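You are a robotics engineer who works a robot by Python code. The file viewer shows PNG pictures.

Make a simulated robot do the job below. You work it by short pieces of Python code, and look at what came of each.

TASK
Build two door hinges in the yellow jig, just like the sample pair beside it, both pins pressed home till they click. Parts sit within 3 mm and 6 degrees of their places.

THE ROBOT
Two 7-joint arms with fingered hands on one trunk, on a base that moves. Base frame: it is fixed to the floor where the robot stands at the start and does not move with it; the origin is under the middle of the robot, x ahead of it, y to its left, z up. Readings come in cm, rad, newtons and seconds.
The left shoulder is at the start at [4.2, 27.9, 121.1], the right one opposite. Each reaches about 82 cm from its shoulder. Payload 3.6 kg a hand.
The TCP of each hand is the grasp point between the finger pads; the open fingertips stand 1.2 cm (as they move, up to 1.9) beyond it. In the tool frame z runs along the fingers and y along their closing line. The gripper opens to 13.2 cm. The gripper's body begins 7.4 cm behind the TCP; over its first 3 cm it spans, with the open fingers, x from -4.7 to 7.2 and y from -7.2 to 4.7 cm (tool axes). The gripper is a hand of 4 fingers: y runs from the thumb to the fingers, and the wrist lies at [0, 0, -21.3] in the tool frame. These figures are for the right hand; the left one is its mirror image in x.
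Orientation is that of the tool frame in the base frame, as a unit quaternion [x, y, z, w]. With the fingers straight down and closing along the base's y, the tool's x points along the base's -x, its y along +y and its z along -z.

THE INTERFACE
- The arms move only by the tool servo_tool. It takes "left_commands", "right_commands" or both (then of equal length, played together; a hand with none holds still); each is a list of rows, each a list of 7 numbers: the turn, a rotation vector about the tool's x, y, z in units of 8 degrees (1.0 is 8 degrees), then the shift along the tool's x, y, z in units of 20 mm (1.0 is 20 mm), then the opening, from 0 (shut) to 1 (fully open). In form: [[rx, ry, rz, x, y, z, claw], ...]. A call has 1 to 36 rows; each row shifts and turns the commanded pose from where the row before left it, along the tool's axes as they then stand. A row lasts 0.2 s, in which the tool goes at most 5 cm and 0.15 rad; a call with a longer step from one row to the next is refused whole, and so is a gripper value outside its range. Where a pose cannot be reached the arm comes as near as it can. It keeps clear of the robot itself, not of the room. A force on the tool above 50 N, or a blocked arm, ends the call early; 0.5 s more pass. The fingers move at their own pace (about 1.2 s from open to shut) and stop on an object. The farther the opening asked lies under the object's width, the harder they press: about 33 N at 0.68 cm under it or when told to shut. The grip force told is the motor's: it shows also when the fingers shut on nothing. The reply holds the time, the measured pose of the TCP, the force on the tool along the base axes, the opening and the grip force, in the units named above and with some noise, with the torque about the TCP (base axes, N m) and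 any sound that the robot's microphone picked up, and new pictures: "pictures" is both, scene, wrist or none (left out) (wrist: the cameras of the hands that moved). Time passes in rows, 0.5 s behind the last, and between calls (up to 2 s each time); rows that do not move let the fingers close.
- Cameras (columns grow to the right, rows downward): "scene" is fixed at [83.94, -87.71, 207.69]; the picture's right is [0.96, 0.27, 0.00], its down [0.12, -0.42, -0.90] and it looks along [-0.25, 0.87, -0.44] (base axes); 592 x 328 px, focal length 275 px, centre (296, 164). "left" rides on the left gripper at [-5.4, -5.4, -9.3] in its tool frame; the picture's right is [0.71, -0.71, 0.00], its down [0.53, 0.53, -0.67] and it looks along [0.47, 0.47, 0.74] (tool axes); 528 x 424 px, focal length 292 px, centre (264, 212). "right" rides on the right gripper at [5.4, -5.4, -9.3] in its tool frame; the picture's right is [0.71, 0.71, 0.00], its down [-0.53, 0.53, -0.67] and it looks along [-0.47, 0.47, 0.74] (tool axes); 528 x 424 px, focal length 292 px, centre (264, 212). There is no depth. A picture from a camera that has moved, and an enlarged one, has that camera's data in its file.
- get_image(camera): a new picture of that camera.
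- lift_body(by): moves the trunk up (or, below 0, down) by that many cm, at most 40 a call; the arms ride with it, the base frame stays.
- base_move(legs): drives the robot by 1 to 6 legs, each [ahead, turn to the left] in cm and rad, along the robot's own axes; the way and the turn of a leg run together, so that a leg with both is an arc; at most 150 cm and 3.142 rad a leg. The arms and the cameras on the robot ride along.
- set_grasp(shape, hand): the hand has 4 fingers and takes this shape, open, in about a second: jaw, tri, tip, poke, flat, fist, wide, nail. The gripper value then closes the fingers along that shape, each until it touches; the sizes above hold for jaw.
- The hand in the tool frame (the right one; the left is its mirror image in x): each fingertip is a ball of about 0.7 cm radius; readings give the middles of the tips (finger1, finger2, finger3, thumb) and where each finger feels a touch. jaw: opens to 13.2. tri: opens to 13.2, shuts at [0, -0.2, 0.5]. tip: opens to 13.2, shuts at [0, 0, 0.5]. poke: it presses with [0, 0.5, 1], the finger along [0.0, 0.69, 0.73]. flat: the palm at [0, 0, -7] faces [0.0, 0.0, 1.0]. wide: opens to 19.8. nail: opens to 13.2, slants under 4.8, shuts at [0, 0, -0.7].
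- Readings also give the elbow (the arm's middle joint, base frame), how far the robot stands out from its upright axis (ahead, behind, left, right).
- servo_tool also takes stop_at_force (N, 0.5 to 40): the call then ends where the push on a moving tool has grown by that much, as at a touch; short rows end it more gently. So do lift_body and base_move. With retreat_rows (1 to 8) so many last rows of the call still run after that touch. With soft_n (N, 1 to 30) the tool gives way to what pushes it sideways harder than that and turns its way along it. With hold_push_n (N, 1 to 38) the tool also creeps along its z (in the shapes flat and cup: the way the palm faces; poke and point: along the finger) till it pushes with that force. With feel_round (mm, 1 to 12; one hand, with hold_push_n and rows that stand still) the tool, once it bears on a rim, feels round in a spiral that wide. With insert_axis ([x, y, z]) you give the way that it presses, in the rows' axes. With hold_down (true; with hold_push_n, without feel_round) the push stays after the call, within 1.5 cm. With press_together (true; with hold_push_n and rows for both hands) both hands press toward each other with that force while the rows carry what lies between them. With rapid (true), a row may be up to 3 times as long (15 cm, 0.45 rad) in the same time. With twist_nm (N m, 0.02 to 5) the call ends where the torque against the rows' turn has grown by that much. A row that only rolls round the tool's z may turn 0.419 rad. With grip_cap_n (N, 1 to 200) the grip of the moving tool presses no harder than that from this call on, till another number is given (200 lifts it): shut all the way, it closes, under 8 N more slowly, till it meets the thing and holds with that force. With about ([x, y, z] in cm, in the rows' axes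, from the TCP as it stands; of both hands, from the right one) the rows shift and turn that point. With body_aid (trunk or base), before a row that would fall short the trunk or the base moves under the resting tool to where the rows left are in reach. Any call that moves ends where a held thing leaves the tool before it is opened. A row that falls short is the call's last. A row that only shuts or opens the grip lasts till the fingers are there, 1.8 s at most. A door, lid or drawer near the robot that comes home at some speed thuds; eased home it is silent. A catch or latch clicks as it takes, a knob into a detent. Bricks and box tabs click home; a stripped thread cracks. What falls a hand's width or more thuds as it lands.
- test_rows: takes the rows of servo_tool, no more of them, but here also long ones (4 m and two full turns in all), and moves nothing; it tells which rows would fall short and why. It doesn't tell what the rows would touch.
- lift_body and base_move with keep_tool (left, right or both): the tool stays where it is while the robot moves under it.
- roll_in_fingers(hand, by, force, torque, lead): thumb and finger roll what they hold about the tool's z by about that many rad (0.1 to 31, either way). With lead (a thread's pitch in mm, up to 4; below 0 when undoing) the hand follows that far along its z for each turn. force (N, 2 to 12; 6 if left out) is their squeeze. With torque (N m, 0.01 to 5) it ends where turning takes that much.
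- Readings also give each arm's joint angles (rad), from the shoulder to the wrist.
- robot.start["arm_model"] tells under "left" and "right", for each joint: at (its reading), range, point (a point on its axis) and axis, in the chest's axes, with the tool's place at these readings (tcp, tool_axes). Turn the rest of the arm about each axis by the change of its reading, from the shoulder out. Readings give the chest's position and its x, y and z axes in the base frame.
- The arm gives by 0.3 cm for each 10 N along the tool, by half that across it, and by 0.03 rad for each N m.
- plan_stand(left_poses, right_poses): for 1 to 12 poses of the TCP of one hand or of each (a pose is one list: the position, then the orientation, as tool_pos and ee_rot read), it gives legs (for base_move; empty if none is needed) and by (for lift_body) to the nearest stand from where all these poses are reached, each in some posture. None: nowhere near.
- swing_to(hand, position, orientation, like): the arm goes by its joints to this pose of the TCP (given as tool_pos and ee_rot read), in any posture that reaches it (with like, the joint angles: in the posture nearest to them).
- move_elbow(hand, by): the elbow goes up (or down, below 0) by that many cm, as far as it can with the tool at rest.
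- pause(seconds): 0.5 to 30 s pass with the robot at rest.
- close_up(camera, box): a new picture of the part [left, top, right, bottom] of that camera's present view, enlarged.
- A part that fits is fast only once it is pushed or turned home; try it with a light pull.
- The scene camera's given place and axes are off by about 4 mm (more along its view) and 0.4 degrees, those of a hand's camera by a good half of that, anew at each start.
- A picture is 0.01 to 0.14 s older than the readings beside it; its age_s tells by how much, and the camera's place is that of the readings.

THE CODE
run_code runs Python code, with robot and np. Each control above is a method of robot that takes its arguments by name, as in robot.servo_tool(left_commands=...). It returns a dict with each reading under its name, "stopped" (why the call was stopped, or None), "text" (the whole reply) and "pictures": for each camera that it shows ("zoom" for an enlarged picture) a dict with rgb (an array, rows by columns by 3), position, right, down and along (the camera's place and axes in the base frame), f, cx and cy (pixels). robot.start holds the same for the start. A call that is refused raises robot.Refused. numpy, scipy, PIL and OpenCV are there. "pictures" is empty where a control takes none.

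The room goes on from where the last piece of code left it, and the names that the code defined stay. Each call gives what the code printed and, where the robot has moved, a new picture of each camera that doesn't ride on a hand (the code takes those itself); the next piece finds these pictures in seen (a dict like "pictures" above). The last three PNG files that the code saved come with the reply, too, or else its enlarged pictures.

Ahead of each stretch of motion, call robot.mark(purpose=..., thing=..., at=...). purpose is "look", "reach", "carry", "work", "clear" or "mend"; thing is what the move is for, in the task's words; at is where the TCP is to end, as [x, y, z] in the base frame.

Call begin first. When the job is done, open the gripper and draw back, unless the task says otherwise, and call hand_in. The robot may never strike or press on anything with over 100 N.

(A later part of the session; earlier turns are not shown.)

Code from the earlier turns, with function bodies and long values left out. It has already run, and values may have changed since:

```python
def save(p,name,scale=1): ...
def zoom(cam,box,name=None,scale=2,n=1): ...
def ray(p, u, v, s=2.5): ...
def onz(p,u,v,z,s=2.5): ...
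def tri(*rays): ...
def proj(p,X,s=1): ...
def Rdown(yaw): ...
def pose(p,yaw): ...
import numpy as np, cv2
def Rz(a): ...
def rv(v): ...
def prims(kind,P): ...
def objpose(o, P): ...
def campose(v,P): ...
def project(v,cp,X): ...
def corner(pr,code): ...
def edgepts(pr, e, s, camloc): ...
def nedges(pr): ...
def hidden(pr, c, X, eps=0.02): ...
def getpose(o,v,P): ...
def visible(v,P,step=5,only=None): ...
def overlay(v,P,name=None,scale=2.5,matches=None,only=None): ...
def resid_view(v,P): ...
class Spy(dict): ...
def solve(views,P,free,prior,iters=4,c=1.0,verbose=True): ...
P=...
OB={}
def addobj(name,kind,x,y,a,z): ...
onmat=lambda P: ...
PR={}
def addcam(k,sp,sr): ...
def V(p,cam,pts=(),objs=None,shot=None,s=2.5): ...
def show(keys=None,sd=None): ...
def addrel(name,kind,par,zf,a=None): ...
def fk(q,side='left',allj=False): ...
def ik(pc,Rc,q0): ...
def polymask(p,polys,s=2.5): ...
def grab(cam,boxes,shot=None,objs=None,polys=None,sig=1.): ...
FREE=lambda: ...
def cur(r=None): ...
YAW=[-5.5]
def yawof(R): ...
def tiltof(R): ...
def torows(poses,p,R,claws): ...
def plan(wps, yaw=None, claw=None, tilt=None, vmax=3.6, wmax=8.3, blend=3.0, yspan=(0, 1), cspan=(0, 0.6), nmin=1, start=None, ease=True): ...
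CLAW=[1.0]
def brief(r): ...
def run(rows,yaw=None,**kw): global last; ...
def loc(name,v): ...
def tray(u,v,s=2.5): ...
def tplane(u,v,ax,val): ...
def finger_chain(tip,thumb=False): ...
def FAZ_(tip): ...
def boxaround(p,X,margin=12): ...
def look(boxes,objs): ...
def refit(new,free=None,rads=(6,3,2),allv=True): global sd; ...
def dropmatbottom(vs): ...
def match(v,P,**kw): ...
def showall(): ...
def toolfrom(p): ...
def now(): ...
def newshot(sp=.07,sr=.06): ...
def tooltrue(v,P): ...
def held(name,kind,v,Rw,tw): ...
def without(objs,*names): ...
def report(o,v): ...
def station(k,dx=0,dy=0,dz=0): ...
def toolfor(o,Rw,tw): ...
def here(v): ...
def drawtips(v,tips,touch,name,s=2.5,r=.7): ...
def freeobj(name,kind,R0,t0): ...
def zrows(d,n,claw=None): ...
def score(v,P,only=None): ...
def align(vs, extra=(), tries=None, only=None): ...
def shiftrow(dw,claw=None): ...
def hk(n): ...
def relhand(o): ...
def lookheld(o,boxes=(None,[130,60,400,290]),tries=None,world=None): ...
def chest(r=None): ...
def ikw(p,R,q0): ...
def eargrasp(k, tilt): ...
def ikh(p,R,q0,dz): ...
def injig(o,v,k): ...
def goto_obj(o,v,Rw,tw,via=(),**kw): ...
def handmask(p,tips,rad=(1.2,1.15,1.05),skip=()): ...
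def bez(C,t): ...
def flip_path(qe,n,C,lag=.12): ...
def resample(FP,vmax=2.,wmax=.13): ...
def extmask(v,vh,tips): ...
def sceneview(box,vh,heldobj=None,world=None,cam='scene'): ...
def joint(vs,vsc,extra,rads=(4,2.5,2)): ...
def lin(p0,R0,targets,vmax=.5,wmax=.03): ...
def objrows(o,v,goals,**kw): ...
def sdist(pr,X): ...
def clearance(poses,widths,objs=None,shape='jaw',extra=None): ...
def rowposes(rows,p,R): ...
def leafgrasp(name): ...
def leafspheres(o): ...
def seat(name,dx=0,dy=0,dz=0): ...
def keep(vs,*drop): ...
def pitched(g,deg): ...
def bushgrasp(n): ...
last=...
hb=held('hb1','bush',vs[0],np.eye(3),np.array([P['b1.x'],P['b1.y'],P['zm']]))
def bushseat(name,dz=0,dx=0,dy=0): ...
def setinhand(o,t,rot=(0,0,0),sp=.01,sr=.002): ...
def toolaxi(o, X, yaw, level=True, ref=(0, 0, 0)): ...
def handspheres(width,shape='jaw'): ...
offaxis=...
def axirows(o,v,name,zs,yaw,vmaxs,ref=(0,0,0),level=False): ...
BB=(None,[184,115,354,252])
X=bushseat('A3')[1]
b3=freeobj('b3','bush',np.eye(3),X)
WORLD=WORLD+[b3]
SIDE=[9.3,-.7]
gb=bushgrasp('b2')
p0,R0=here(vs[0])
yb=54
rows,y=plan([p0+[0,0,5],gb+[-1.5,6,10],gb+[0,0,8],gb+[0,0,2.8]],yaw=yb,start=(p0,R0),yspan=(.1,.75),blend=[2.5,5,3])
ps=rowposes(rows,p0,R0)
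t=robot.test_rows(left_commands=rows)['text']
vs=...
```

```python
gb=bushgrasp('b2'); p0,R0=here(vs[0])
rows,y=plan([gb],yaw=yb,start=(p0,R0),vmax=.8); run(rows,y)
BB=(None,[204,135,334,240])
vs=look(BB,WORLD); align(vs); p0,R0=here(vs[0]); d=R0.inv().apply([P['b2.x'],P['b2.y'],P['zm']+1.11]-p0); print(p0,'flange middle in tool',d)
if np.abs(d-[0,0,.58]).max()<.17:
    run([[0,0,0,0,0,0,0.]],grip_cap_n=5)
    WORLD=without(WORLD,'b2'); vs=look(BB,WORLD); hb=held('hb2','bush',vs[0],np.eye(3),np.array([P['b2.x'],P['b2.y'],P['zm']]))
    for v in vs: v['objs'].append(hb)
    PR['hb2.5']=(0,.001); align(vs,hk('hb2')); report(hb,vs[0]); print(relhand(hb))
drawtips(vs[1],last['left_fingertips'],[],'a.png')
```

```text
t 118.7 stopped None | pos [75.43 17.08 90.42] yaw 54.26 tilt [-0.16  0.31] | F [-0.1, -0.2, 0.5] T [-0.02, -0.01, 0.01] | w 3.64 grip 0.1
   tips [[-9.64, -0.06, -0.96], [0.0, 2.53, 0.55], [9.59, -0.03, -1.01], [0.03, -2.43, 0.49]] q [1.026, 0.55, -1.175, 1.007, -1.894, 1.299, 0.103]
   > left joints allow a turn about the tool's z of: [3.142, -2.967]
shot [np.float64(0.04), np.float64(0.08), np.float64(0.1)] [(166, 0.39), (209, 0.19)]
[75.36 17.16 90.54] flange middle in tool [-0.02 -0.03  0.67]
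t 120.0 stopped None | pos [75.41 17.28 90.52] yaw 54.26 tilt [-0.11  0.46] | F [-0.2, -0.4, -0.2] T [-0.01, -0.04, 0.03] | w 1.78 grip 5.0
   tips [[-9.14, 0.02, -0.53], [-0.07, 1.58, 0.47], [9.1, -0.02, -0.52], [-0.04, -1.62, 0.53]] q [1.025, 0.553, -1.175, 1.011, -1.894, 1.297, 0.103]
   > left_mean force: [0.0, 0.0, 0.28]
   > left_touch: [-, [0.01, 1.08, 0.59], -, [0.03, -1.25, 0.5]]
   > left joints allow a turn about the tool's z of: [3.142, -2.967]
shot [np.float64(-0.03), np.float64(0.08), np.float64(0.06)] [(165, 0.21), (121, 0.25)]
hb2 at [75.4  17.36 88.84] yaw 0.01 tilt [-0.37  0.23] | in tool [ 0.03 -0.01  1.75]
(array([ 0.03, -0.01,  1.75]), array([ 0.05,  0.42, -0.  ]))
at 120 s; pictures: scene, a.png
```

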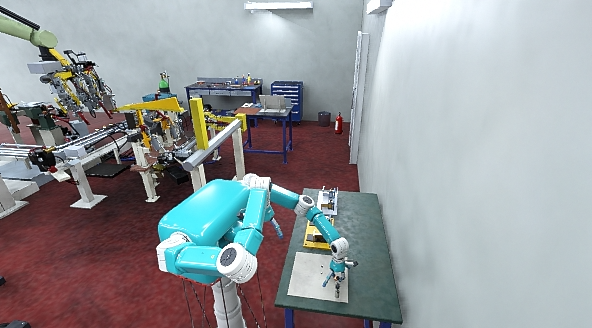

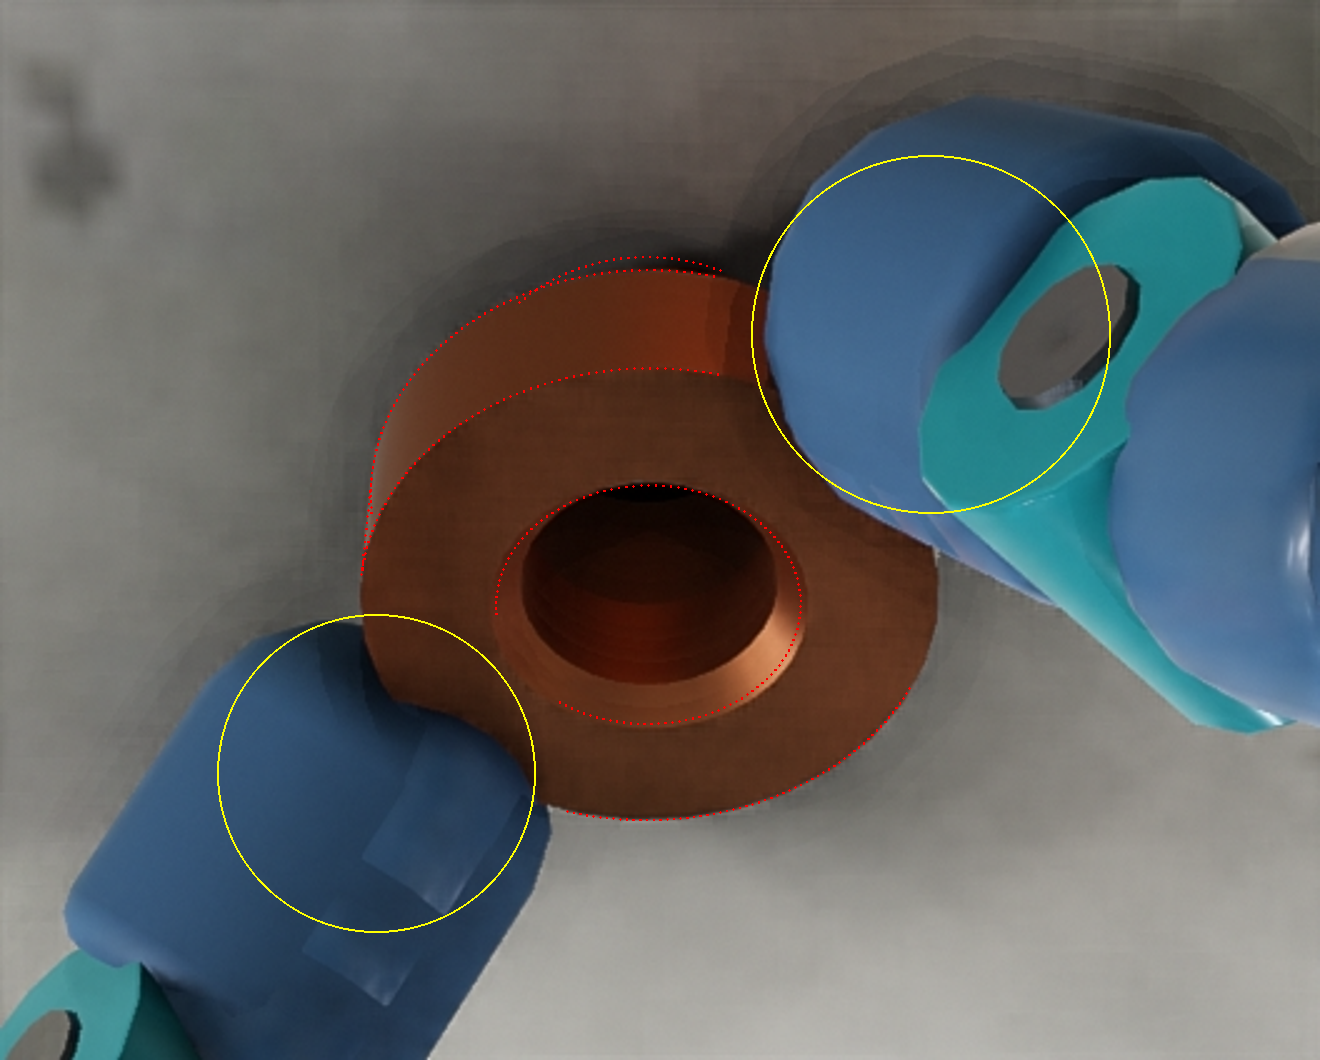

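```python
import inspect
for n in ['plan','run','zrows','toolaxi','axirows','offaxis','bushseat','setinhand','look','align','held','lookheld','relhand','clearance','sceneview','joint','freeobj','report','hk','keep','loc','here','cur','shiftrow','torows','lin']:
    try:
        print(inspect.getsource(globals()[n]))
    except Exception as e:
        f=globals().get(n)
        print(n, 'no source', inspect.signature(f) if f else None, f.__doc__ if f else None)
print(CLAW,YAW,SIDE)
print([ (o if not isinstance(o,dict) else o.get('name')) for o in WORLD])
```

```text
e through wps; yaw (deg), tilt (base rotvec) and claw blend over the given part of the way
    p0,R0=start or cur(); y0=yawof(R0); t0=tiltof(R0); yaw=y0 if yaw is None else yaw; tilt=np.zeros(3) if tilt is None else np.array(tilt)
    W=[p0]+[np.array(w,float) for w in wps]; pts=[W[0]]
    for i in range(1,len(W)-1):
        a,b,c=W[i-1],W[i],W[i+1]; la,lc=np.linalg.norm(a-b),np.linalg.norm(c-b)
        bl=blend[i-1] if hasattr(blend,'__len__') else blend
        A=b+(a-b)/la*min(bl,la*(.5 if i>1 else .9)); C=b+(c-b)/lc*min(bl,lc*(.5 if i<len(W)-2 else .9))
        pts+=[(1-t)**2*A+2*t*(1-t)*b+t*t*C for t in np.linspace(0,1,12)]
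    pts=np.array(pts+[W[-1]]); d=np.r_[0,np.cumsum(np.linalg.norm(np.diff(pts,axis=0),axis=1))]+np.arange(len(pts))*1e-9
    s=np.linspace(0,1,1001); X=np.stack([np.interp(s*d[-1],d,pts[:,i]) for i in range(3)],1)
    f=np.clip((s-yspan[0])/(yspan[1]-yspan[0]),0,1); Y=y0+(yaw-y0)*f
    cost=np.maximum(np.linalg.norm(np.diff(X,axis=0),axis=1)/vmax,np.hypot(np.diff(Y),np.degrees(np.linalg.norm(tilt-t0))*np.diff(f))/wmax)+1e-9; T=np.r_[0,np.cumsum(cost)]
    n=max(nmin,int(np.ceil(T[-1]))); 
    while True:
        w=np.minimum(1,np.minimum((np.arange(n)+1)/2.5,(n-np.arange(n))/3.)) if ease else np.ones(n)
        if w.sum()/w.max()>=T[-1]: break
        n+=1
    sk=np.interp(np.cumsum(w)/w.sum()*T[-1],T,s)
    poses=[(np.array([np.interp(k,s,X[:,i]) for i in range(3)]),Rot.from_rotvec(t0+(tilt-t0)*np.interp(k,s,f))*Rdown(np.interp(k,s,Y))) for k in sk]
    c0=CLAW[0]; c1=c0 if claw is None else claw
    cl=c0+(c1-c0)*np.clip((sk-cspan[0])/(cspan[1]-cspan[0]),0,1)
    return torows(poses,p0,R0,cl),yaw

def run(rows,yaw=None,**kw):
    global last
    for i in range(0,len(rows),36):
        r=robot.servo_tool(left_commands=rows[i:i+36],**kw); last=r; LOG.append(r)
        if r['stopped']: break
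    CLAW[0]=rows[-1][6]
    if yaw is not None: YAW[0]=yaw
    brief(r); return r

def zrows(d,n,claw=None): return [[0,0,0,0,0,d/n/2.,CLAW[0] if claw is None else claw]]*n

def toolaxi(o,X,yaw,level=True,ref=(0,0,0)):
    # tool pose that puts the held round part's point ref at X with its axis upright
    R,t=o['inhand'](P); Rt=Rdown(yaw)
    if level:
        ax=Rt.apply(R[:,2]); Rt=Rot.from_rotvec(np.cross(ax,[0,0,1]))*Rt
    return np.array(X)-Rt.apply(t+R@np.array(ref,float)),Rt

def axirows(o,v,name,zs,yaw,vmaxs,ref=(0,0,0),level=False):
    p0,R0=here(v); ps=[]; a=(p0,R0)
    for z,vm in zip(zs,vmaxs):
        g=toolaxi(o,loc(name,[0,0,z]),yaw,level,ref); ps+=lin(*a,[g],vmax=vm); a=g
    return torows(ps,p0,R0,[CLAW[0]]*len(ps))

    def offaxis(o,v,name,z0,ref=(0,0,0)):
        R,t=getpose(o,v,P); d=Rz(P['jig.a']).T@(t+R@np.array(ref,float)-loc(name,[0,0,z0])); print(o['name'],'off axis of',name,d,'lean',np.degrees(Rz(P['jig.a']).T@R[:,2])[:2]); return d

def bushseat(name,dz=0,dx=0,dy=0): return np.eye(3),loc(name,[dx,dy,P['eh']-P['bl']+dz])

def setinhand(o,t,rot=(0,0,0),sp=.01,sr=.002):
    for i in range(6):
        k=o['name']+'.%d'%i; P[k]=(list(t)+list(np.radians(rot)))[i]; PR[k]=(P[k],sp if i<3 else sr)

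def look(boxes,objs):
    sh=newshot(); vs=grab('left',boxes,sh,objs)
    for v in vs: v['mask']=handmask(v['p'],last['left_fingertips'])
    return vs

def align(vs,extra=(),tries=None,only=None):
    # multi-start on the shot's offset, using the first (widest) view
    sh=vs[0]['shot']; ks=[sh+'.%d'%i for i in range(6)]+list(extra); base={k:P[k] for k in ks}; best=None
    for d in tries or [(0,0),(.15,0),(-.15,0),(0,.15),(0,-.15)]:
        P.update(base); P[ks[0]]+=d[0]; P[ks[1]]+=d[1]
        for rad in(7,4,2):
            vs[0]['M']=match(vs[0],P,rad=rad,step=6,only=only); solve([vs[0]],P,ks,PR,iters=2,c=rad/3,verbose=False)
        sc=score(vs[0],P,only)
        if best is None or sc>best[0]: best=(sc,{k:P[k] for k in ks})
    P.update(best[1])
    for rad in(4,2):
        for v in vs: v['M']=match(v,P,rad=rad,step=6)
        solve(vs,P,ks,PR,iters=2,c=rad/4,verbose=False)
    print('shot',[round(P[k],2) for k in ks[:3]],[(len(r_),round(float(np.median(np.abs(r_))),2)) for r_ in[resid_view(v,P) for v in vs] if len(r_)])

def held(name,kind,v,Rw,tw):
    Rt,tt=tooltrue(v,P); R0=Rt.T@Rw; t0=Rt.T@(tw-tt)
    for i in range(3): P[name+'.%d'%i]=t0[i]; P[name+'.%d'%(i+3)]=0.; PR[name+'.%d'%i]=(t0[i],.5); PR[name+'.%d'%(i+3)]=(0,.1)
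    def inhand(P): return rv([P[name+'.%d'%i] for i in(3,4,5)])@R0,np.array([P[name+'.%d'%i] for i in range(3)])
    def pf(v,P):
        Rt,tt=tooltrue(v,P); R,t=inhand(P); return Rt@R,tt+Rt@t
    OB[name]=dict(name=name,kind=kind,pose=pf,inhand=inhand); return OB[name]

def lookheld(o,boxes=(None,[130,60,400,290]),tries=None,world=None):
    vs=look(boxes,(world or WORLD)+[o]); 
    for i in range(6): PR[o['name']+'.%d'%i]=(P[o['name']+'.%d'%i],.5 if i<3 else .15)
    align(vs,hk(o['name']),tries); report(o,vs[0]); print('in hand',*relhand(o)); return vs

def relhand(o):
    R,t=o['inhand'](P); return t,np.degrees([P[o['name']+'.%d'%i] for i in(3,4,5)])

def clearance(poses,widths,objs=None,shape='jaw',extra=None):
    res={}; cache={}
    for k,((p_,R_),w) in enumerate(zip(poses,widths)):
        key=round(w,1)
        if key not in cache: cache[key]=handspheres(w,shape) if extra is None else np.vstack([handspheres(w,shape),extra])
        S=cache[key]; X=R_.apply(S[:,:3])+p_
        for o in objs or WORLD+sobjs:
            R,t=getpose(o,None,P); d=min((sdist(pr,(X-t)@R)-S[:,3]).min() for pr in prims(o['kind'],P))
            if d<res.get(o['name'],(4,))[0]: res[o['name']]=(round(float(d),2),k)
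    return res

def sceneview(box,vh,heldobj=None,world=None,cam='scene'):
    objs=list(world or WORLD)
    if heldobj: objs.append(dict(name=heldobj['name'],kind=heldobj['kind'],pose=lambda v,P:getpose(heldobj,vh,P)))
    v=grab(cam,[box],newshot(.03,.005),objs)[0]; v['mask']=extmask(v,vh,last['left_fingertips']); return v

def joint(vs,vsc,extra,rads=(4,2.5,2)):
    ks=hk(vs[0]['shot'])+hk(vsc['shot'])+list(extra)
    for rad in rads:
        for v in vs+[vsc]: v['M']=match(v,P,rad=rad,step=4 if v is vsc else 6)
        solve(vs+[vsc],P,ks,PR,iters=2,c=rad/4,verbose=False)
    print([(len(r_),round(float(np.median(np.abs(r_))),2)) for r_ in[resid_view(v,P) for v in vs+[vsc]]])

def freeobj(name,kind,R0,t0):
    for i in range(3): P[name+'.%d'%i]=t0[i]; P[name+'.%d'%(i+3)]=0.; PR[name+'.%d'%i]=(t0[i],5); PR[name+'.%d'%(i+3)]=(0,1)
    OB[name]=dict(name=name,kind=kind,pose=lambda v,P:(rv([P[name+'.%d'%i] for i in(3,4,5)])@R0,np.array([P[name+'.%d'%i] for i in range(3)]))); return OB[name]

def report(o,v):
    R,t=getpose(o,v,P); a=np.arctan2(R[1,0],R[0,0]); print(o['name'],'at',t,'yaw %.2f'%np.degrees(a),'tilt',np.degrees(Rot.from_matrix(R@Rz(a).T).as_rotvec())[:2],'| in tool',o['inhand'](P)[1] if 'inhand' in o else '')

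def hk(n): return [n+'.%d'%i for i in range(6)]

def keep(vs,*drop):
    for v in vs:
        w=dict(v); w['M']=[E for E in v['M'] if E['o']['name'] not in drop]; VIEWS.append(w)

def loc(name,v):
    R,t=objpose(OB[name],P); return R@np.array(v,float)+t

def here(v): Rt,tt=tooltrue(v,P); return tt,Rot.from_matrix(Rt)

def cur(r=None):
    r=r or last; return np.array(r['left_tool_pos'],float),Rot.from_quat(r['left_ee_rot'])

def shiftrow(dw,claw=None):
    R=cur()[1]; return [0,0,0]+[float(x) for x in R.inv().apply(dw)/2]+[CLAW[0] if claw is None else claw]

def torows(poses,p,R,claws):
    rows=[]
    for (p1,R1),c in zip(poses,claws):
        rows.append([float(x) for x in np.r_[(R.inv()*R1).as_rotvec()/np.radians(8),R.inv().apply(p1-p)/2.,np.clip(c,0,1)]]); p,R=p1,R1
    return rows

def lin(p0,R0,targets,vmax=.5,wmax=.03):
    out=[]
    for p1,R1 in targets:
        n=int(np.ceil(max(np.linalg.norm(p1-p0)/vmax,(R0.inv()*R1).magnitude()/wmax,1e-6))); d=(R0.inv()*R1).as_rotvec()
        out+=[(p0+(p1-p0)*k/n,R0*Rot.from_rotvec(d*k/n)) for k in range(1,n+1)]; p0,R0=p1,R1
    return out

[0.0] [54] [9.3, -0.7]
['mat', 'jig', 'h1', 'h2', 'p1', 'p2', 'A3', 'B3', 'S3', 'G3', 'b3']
at 120 s; pictures: none, as the robot has not moved
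```

```python
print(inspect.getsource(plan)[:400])
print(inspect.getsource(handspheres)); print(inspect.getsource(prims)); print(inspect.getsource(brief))
print({k:round(float(P[k]),3) for k in P if not any(ch.isdigit() for ch in k.split('.')[0]) and '.' not in k})
print(relhand(hb)); print(cur()[0], here(vs[0])[0])
print(last['text'])
```

```text
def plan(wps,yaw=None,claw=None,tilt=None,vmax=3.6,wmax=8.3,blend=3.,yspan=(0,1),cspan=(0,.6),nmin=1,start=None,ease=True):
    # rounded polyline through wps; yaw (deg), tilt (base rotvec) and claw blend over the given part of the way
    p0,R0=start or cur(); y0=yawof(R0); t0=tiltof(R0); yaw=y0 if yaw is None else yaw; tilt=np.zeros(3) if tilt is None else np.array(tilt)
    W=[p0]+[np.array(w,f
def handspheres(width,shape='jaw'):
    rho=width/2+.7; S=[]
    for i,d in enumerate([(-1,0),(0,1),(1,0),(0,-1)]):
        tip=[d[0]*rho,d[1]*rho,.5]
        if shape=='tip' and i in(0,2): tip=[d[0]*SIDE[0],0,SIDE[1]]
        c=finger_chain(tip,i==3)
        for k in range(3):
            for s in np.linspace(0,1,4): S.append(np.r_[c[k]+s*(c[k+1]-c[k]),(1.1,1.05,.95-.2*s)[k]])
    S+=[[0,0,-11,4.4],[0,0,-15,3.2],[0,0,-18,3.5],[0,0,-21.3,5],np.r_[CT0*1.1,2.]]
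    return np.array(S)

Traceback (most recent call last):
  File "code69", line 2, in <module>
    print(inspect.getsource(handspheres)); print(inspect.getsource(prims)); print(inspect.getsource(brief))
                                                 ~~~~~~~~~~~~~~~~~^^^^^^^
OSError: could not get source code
at 120 s; pictures: none, as the robot has not moved
```

```python
print({k:round(float(P[k]),3) for k in P if not any(ch.isdigit() for ch in k.split('.')[0]) and '.' not in k})
print(relhand(hb)); print(cur()[0], here(vs[0])[0])
print(last['text'])
print(prims('pin',P)); print(prims('holder',P) if OB['h1']['kind']=='holder' else OB['h1']['kind'])
pB,RB=toolaxi(hb,bushseat('B3',dz=.76+.9)[1],-11,level=False); print(pB)
print(loc('B3',[0,0,0]),loc('A3',[0,0,0]))
```

```text
{'ef': 1.783, 'ep': 2.017, 'ew': 1.78, 'et': 0.764, 'eh': 5.563, 'pt': 0.765, 'pw': 2.784, 'ph': 6.956, 'rb': 1.492, 'hb': 3.801, 'L': 5.995, 'wt': 0.557, 'hw': 2.959, 'lt': 0.769, 'lh': 5.756, 'rh': 0.68, 'bs': 0.78, 'bl': 0.748, 'bf': 1.185, 'bh': 1.448, 'bi': 0.627, 'hr': 1.091, 'hh': 3.386, 'pr': 0.483, 'pl': 5.7, 'phr': 0.877, 'phh': 1.074, 'mw': 29.814, 'ml': 29.899, 'mt': 0.4, 'jw': 17.364, 'jl': 29.894, 'jt': 1.211, 'jpw': 2.975, 'jph': 0.753, 'jri': 1.853, 'jsw': 2.978, 'jsh': 2.112, 'zm': 88.757, 'zj': 89.585, 'pz': 6.221, 'zs': 89.1, 'spz': 5.923, 'lz': 0.824}
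(array([ 0.03, -0.01,  1.75]), array([ 0.05,  0.42, -0.  ]))
[75.41 17.28 90.52] [75.42 17.39 90.59]
clock: 120.0
left_tool_pos: [75.41, 17.28, 90.52]
left_ee_rot: [-0.456, 0.89, 0.001, -0.004]
left_ft_force: [-0.2, -0.4, -0.2]
left_mean force: [0.0, 0.0, 0.28]
left_torque: [-0.01, -0.04, 0.03]
left_gripper_width: 1.78
left_grasp_force: 5.0
left_shape: tip
left_fingertips: [[-9.14, 0.02, -0.53], [-0.07, 1.58, 0.47], [9.1, -0.02, -0.52], [-0.04, -1.62, 0.53]]
left_touch: [-, [0.01, 1.08, 0.59], -, [0.03, -1.25, 0.5]]
left_joint angles: [1.025, 0.553, -1.175, 1.011, -1.894, 1.297, 0.103]
left_elbow: [53.08, 33.36, 120.61]
right_tool_pos: [47.13, -7.54, 134.38]
right_ee_rot: [0.048, 0.999, 0.001, -0.001]
right_ft_force: [0.2, -0.8, -0.2]
right_mean force: [-0.14, 0.1, -0.28]
right_torque: [-0.01, 0.0, -0.01]
right_gripper_width: 13.18
right_grasp_force: 0.0
right_shape: jaw
right_fingertips: [[7.17, -0.01, 0.45], [0.02, 7.17, 0.5], [-7.2, 0.02, 0.56], [0.03, -7.26, 0.5]]
right_joint angles: [1.78, 0.541, -0.822, 1.892, 2.005, -1.934, 0.293]
right_elbow: [49.72, -33.82, 144.4]
left joints allow a turn about the tool's z of: [3.142, -2.967]
trunk travel left (down, up): [-60.0, 7.5]
robot x, y, heading: [18.98, -0.54, -0.096]
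stands out: [64.9, 26.1, 44.3, 36.8]
chest position: [19.17, -0.59, 132.5]
chest axes: [[0.9953, -0.0963, -0.0023], [0.0963, 0.9954, 0.0], [0.0023, -0.0002, 1.0]]
[('c', 0, 0, np.float64(0.4832727596676483), np.float64(-5.699999567297019), 0), ('c', 0, 0, np.float64(0.8767999624912243), 0, np.float64(0.9239049528644642)), ('h', 0, 0, np.float64(0.8198682088590211), np.float64(1.0739049528644642))]
[('c', 0, 0, np.float64(1.090883856804237), 0, np.float64(3.3864726351628285))]
[63.73 45.31 97.81]
[63.7  45.31 89.58] [61.87 60.14 89.58]
at 120 s; pictures: none, as the robot has not moved
```

```python
setinhand(hb,[0.03,-0.01,1.75])
p0,R0=cur()
st=(p0+[0,0,1.5],R0)
pB,RB=toolaxi(hb,bushseat('B3',dz=.76+.9)[1],-11,level=False)
rows,y=plan([p0+[0,0,10],[pB[0]+1,pB[1]-5,101.5],pB+[0,0,2.2],pB],yaw=-11,start=st,yspan=(.18,.85),blend=[4,3,1.2])
print(len(rows))
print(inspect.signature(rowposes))
ps=rowposes(rows,*st) if len(inspect.signature(rowposes).parameters)>1 else None
ex=np.array([[0,0,1.0,1.2]])
print(clearance(ps,[1.78]*len(ps),shape='tip',extra=ex))
for p_,R_ in ps: print(p_,round(yawof(R_),1))
print(robot.test_rows(left_commands=zrows(-.3,1)+zrows(-1.2,2)+rows)['text'])
```

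```text
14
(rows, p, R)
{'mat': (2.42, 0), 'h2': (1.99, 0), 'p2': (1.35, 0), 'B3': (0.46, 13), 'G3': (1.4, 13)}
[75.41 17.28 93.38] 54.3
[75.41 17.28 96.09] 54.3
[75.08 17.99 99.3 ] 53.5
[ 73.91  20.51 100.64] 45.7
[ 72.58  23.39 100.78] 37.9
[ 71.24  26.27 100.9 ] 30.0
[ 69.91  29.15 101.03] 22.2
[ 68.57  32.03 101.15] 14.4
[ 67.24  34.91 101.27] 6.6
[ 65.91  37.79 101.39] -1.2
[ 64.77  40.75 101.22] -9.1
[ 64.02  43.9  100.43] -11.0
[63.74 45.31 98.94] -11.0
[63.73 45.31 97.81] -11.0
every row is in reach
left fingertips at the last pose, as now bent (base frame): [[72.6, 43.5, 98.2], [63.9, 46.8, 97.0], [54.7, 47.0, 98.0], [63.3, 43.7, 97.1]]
at 120 s; pictures: scene
```

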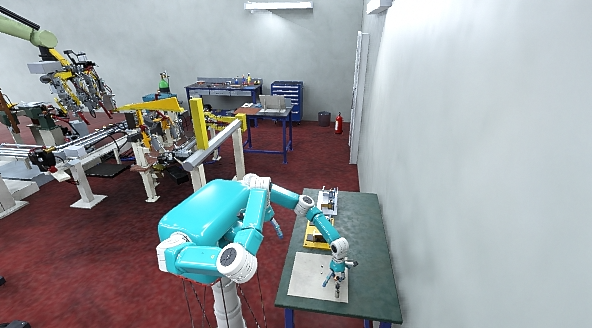

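```python
robot.mark(purpose='carry',thing='second bush',at=[float(x) for x in pB])
r=run(zrows(-.3,1)+zrows(-1.2,2)+rows,y)
vs=look([None,[130,60,400,290]],WORLD+[hb])
for i in range(6): PR[hb['name']+'.%d'%i]=(P[hb['name']+'.%d'%i],.3 if i<3 else .05)
PR[hb['name']+'.5']=(0,.001)
align(vs,hk(hb['name'])); print(relhand(hb)); offaxis(hb,vs[0],'B3',P['eh'])
overlay(vs[1],P,'a.png')
```

```text
t 123.9 stopped None | pos [63.55 45.31 97.56] yaw -11.02 tilt [-0.15 -0.33] | F [-0.3, -0.1, -0.6] T [-0.04, 0.0, 0.0] | w 1.8 grip 5.1
   tips [[-8.03, 0.04, 0.2], [0.08, 1.55, 0.51], [7.84, 0.02, 0.24], [-0.04, -1.62, 0.53]] q [0.714, 1.438, -1.094, 1.658, -1.649, 1.15, -1.278]
   > left_touch: [-, [-0.02, 1.09, 0.51], -, [0.01, -1.19, 0.43]]
   > left joints allow a turn about the tool's z of: [1.745, -4.189]
shot [np.float64(0.04), np.float64(-0.04), np.float64(-0.02)] [(513, 0.24), (702, 0.28)]
(array([ 0.03, -0.  ,  1.77]), array([-0.5 ,  0.81, -0.  ]))
hb2 off axis of B3 [-0.04 -0.05  0.79] lean [ 0.09 -0.31]
at 124 s; pictures: scene, a.png
```

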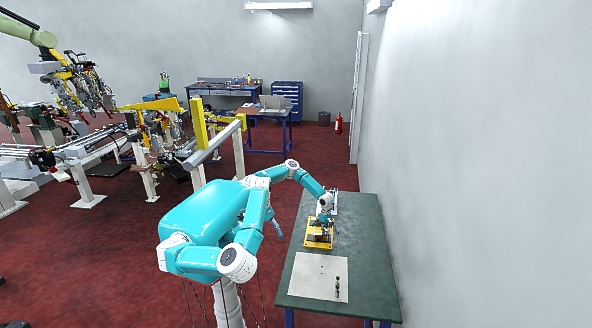

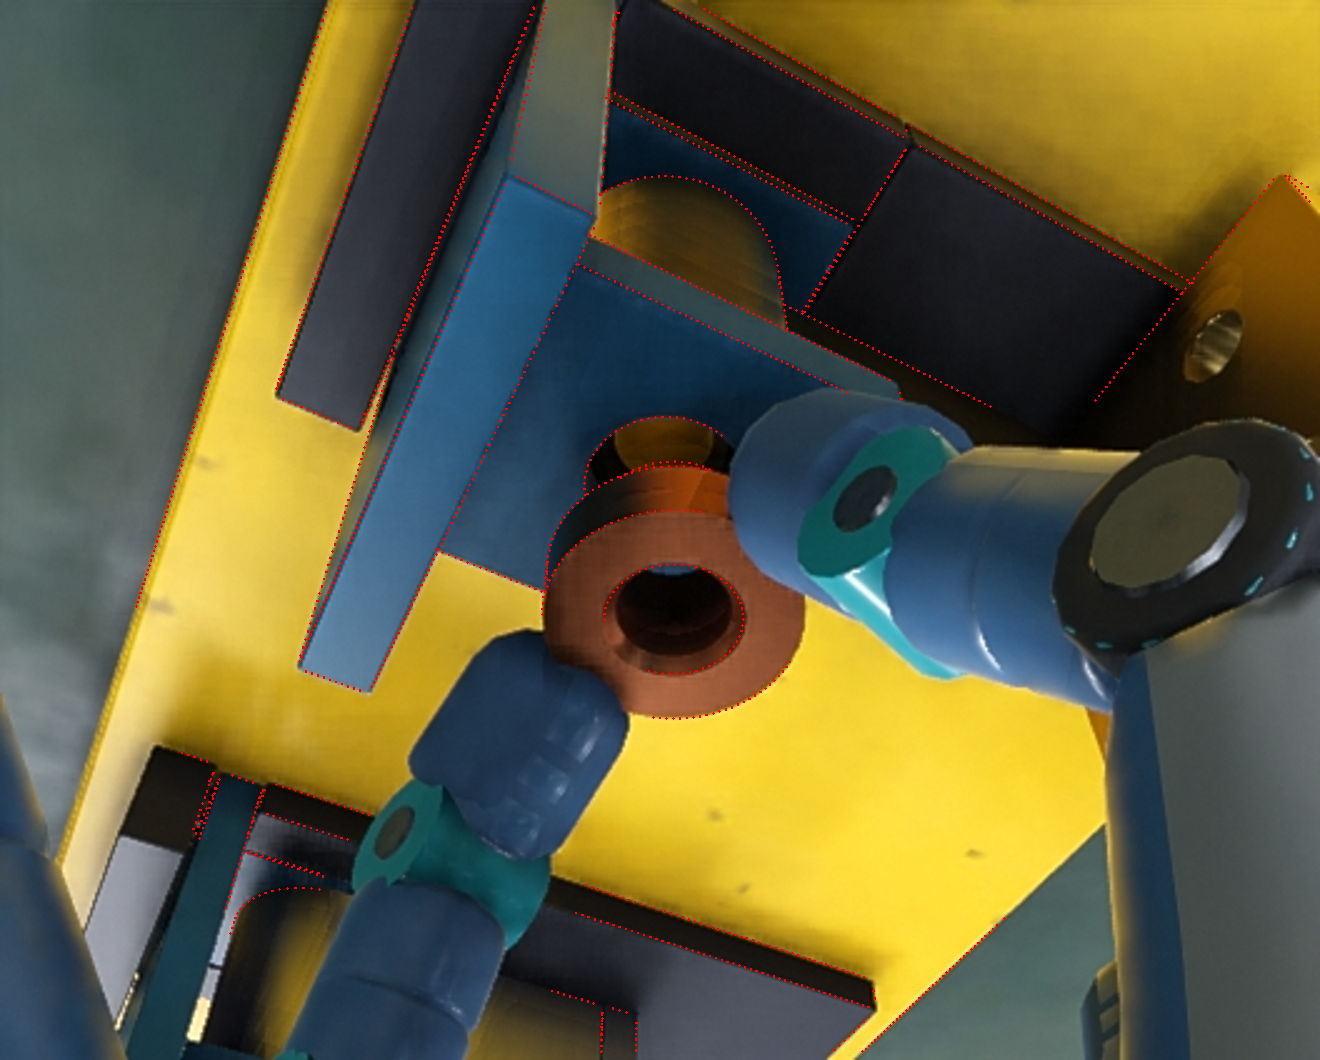

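```python
rows=axirows(hb,vs[0],'B3',[P['eh']+.45,P['eh']-.55],-11,[.35,.14])
robot.mark(purpose='carry',thing='second bush',at=[float(x) for x in toolaxi(hb,loc('B3',[0,0,P['eh']-.55]),-11,False)[0]])
r=run(rows,-11,stop_at_force=2)
vs=look([None,[130,60,400,290]],WORLD+[hb])
for i in range(5): PR[hb['name']+'.%d'%i]=(P[hb['name']+'.%d'%i],.2 if i<3 else .05)
align(vs,hk(hb['name'])); print(relhand(hb)); offaxis(hb,vs[0],'B3',P['eh']-P['bl'])
overlay(vs[1],P,'a.png')
```

```text
t 127.2 stopped stopped in row 9 (left hand): the force on the tool changed by as much as was asked; the commanded pose now lies on the row's line, as far along as the tool got | pos [63.71 45.3  96.33] yaw -11.02 tilt [-0.16 -0.45] | F [0.8, 0.9, 2.4] T [0.02, 0.0, 0.01] | w 1.86 grip 5.0
   tips [[-8.03, 0.04, 0.2], [0.08, 1.55, 0.51], [7.84, 0.02, 0.24], [-0.04, -1.62, 0.53]] q [0.702, 1.414, -1.103, 1.635, -1.667, 1.131, -1.278]
   > left_touch: [-, [0.04, 1.14, 0.7], -, [-0.03, -1.12, 0.53]]
   > left joints allow a turn about the tool's z of: [1.745, -4.189]
   > stopped in row 9 (left hand): the force on the tool changed by as much as was asked; the commanded pose now lies on the row's line, as far along as the tool got
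shot [np.float64(0.08), np.float64(0.04), np.float64(-0.04)] [(528, 0.24), (665, 0.29)]
(array([ 0.04, -0.01,  1.7 ]), array([-0.76,  2.01, -0.  ]))
hb2 off axis of B3 [-0.   -0.07  0.3 ] lean [ 1.08 -1.04]
at 127 s; pictures: scene, a.png
```

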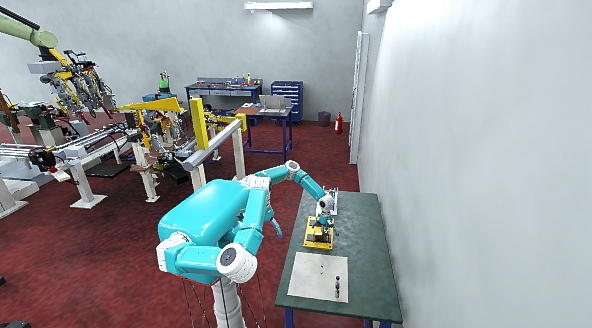

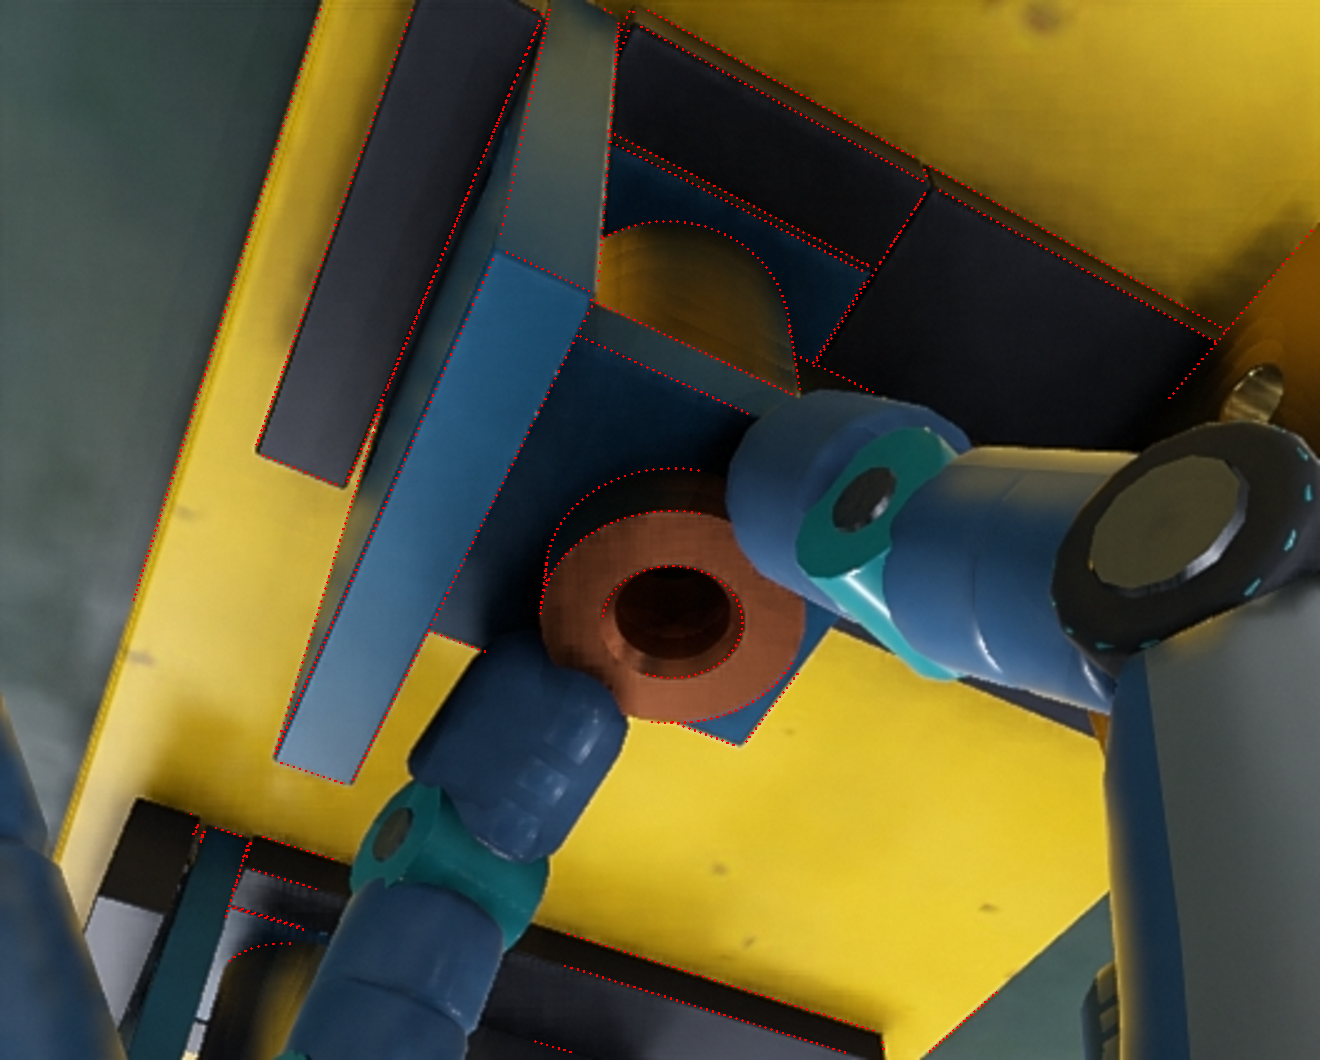

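```python
robot.mark(purpose='clear',thing='second bush',at=[float(x) for x in cur()[0]])
r=run([[0,0,0,0,0,0,3.6/13.2]],-11)
b4=freeobj('b4','bush',np.eye(3),bushseat('B3')[1]); PR['b4.5']=(0,.001)
for i in range(3): PR['b4.%d'%i]=(P['b4.%d'%i],.4)
WORLD.append(b4)
vs=look([None,[130,60,400,290]],WORLD)
align(vs,hk('b4')); offaxis(b4,vs[0],'B3',P['eh']-P['bl'])
overlay(vs[1],P,'a.png')
```

```text
t 128.7 stopped None | pos [63.66 45.24 96.2 ] yaw -10.91 tilt [-0.03 -0.34] | F [0.5, -0.1, -0.5] T [0.0, -0.03, 0.02] | w 3.7 grip 0.0
   tips [[-9.38, -0.04, -0.7], [0.08, 2.48, 0.54], [9.25, 0.05, -0.64], [-0.03, -2.43, 0.57]] q [0.7, 1.412, -1.103, 1.635, -1.667, 1.131, -1.278]
   > left_mean force: [0.5, 0.22, 0.96]
   > left joints allow a turn about the tool's z of: [1.745, -4.189]
shot [np.float64(0.03), np.float64(-0.07), np.float64(0.03)] [(569, 0.24), (789, 0.28)]
b4 off axis of B3 [ 0.   -0.06  0.11] lean [ 0.39 -0.88]
at 129 s; pictures: scene, a.png
```

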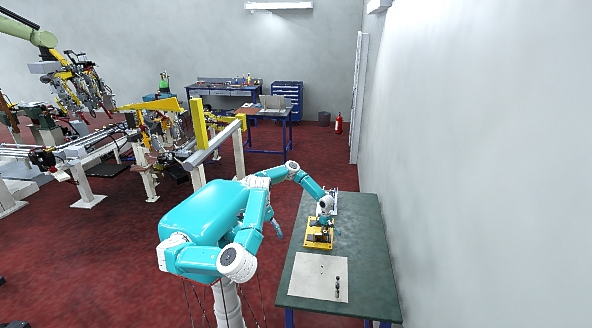

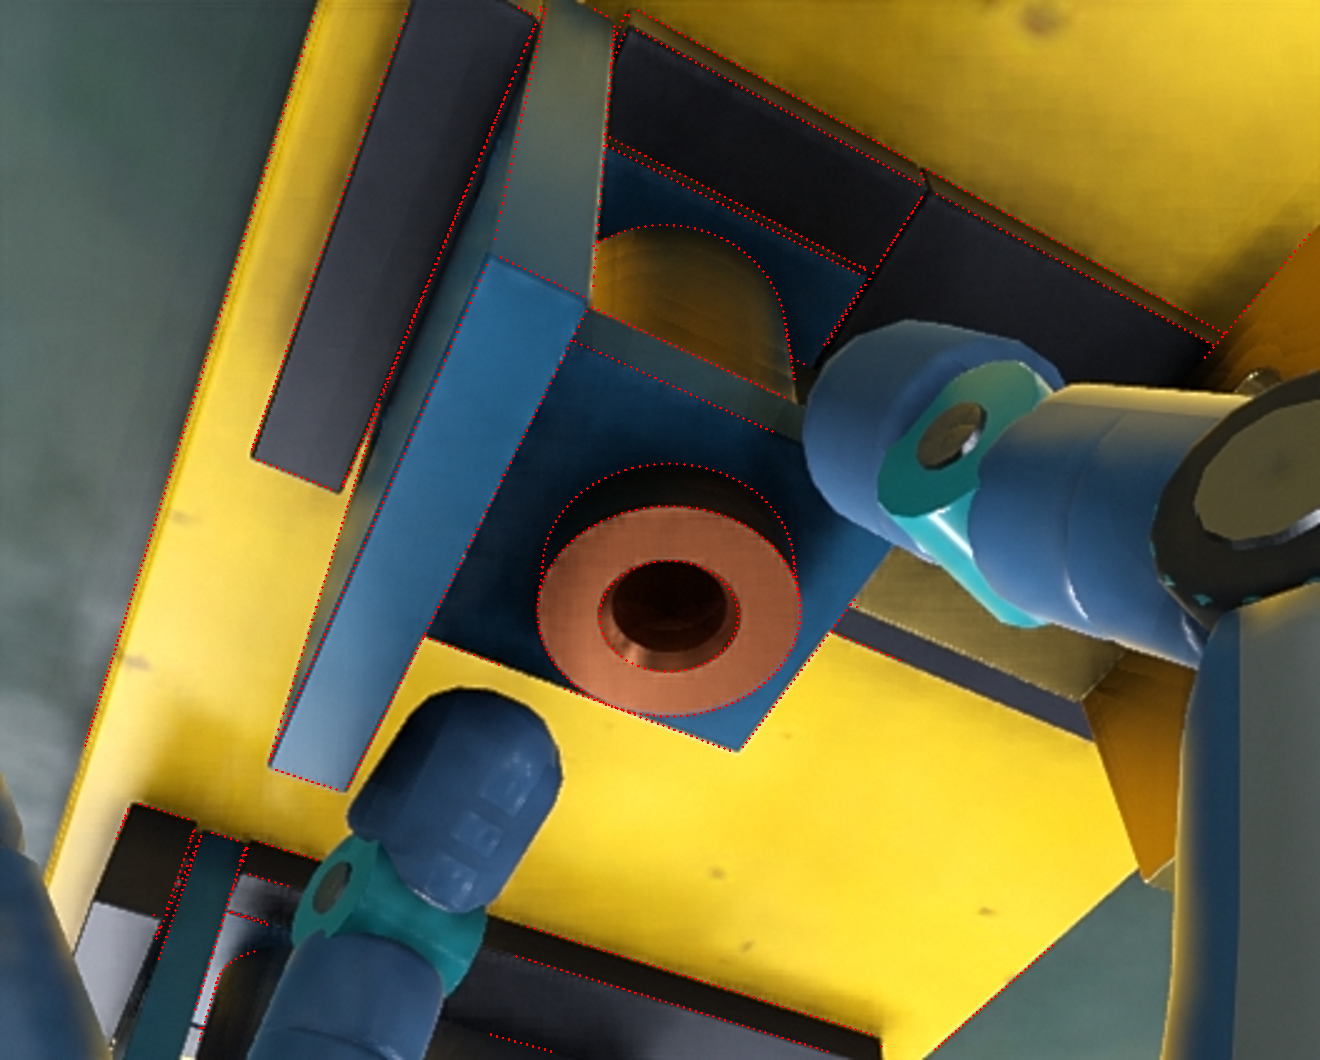

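```python
keep(vs)
offaxis(OB['b3'],vs[0],'A3',P['eh']-P['bl'])
print(loc('p1',[0,0,0]),loc('p2',[0,0,0]))
print([k for k in P if k.startswith('p1') or k.startswith('p2') or k.startswith('h1') or k.startswith('h2')])
# clearance of the seated pose for several yaws
for nm in('A3','B3'):
    X=loc(nm,[0,0,P['eh']-P['bl']+P['bh']+1.35])
    for yw in(-20,-11,-3,7,17,25,34):
        SIDE[:]=[8.0,.2]
        print(nm,yw,clearance([(X,Rdown(yw))],[1.2],shape='tip'))
for yw in(-11,7,25):
    X=loc('p2',[0,0,1.35]); SIDE[:]=[9.3,-.7]
    print(yw,clearance([(X,Rdown(yw))],[3.2],shape='tip'))
p0,R0=cur(); Xh=loc('p2',[0,0,1.35+2.0])
for yw in(-11,25):
    rows,y=plan([p0+[0,0,4.5],[Xh[0]-.6,Xh[1]+3,101],Xh],yaw=yw,claw=3.2/13.2,yspan=(.1,.9),blend=[2.5,2.5])
    t=robot.test_rows(left_commands=rows+zrows(2,2)+zrows(-8,3)); print(yw,len(rows),t['text'])
```

```text
b3 off axis of A3 [ 0.03 -0.04  0.09] lean [ 0.39 -0.06]
[77.    8.   94.98] [76.5  13.   94.98]
['h1.x', 'h1.y', 'h2.x', 'h2.y', 'p1.x', 'p1.y', 'p2.x', 'p2.y']
A3 -20 {'A3': (0.57, 0), 'S3': (0.18, 0), 'b3': (0.01, 0)}
A3 -11 {'A3': (0.8, 0), 'S3': (0.47, 0), 'b3': (0.01, 0)}
A3 -3 {'A3': (0.8, 0), 'S3': (0.68, 0), 'b3': (0.01, 0)}
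A3 7 {'A3': (0.8, 0), 'S3': (0.78, 0), 'b3': (0.01, 0)}
A3 17 {'A3': (0.8, 0), 'S3': (0.89, 0), 'b3': (0.02, 0)}
A3 25 {'A3': (0.8, 0), 'S3': (1.49, 0), 'b3': (0.02, 0)}
A3 34 {'A3': (0.68, 0), 'S3': (1.74, 0), 'b3': (0.02, 0)}
B3 -20 {'B3': (0.55, 0), 'G3': (1.74, 0), 'b4': (0.0, 0)}
B3 -11 {'B3': (0.79, 0), 'G3': (1.46, 0), 'b4': (0.0, 0)}
B3 -3 {'B3': (0.8, 0), 'G3': (0.83, 0), 'b4': (0.0, 0)}
B3 7 {'B3': (0.8, 0), 'G3': (0.72, 0), 'b4': (0.0, 0)}
B3 17 {'B3': (0.8, 0), 'G3': (0.63, 0), 'b4': (0.0, 0)}
B3 25 {'B3': (0.8, 0), 'G3': (0.42, 0), 'b4': (0.0, 0)}
B3 34 {'B3': (0.69, 0), 'G3': (0.15, 0), 'b4': (0.0, 0)}
-11 {'h1': (3.57, 0), 'h2': (3.02, 0), 'p1': (1.49, 0), 'p2': (0.28, 0)}
7 {'h1': (3.51, 0), 'h2': (3.04, 0), 'p1': (1.35, 0), 'p2': (0.36, 0)}
25 {'h1': (3.64, 0), 'h2': (3.07, 0), 'p1': (1.63, 0), 'p2': (0.47, 0)}
-11 13 every row is in reach
left fingertips at the last pose, as now bent (base frame): [[85.7, 11.2, 104.9], [77.0, 15.5, 103.8], [67.5, 14.8, 104.9], [76.0, 10.5, 103.7]]
25 13 every row is in reach
left fingertips at the last pose, as now bent (base frame): [[85.0, 17.0, 105.0], [75.5, 15.3, 103.8], [68.2, 9.1, 104.9], [77.6, 10.7, 103.7]]
at 129 s; pictures: scene
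```

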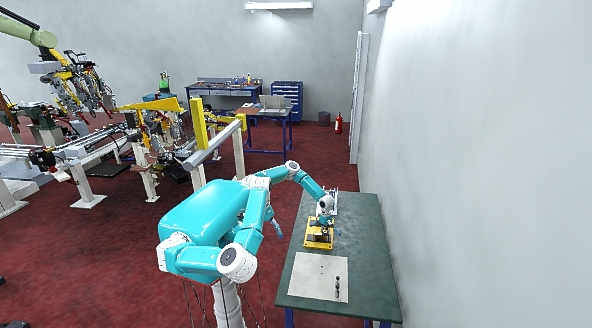

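```python
for o in WORLD:
    if o['name'] in('p1','p2'): OB[o['name']]=o
print(loc('p1',[0,0,0]),loc('p2',[0,0,0]))
p0,R0=cur(); Xh=loc('p2',[0,0,1.35+1.7])
rows,y=plan([p0+[0,0,4.5],[Xh[0]-.6,Xh[1]+3,101],Xh],yaw=25,claw=3.4/13.2,yspan=(.1,.9),blend=[2.5,2.5])
ps=rowposes(rows,p0,R0); c=clearance(ps,[3.6]*len(ps),shape='tip'); print(c)
assert min(v[0] for k,v in c.items() if v[1]>0)>.7
robot.mark(purpose='reach',thing='first pin',at=[float(x) for x in loc('p2',[0,0,1.35])])
r=run(rows,y)
vs=look([None,[130,40,400,290]],WORLD)
overlay(vs[0],P,'b.png'); overlay(vs[1],P,'a.png')
```

```text
[77.    8.   94.98] [76.5  13.   94.98]
{'B3': (0.66, 0), 'G3': (2.28, 0), 'b4': (0.99, 0), 'p2': (1.41, 12), 'p1': (2.18, 12)}
t 131.8 stopped None | pos [76.5  12.94 97.9 ] yaw 24.71 tilt [0.31 0.19] | F [-0.2, 0.2, 0.6] T [-0.01, 0.02, 0.0] | w 3.51 grip 0.1
   tips [[-9.65, 0.0, -0.88], [0.01, 2.4, 0.45], [9.54, 0.04, -0.98], [-0.05, -2.43, 0.53]] q [1.164, 0.531, -1.164, 1.052, -1.841, 1.429, -0.326]
   > left joints allow a turn about the tool's z of: [2.618, -3.665]
at 132 s; pictures: scene, b.png, a.png
```

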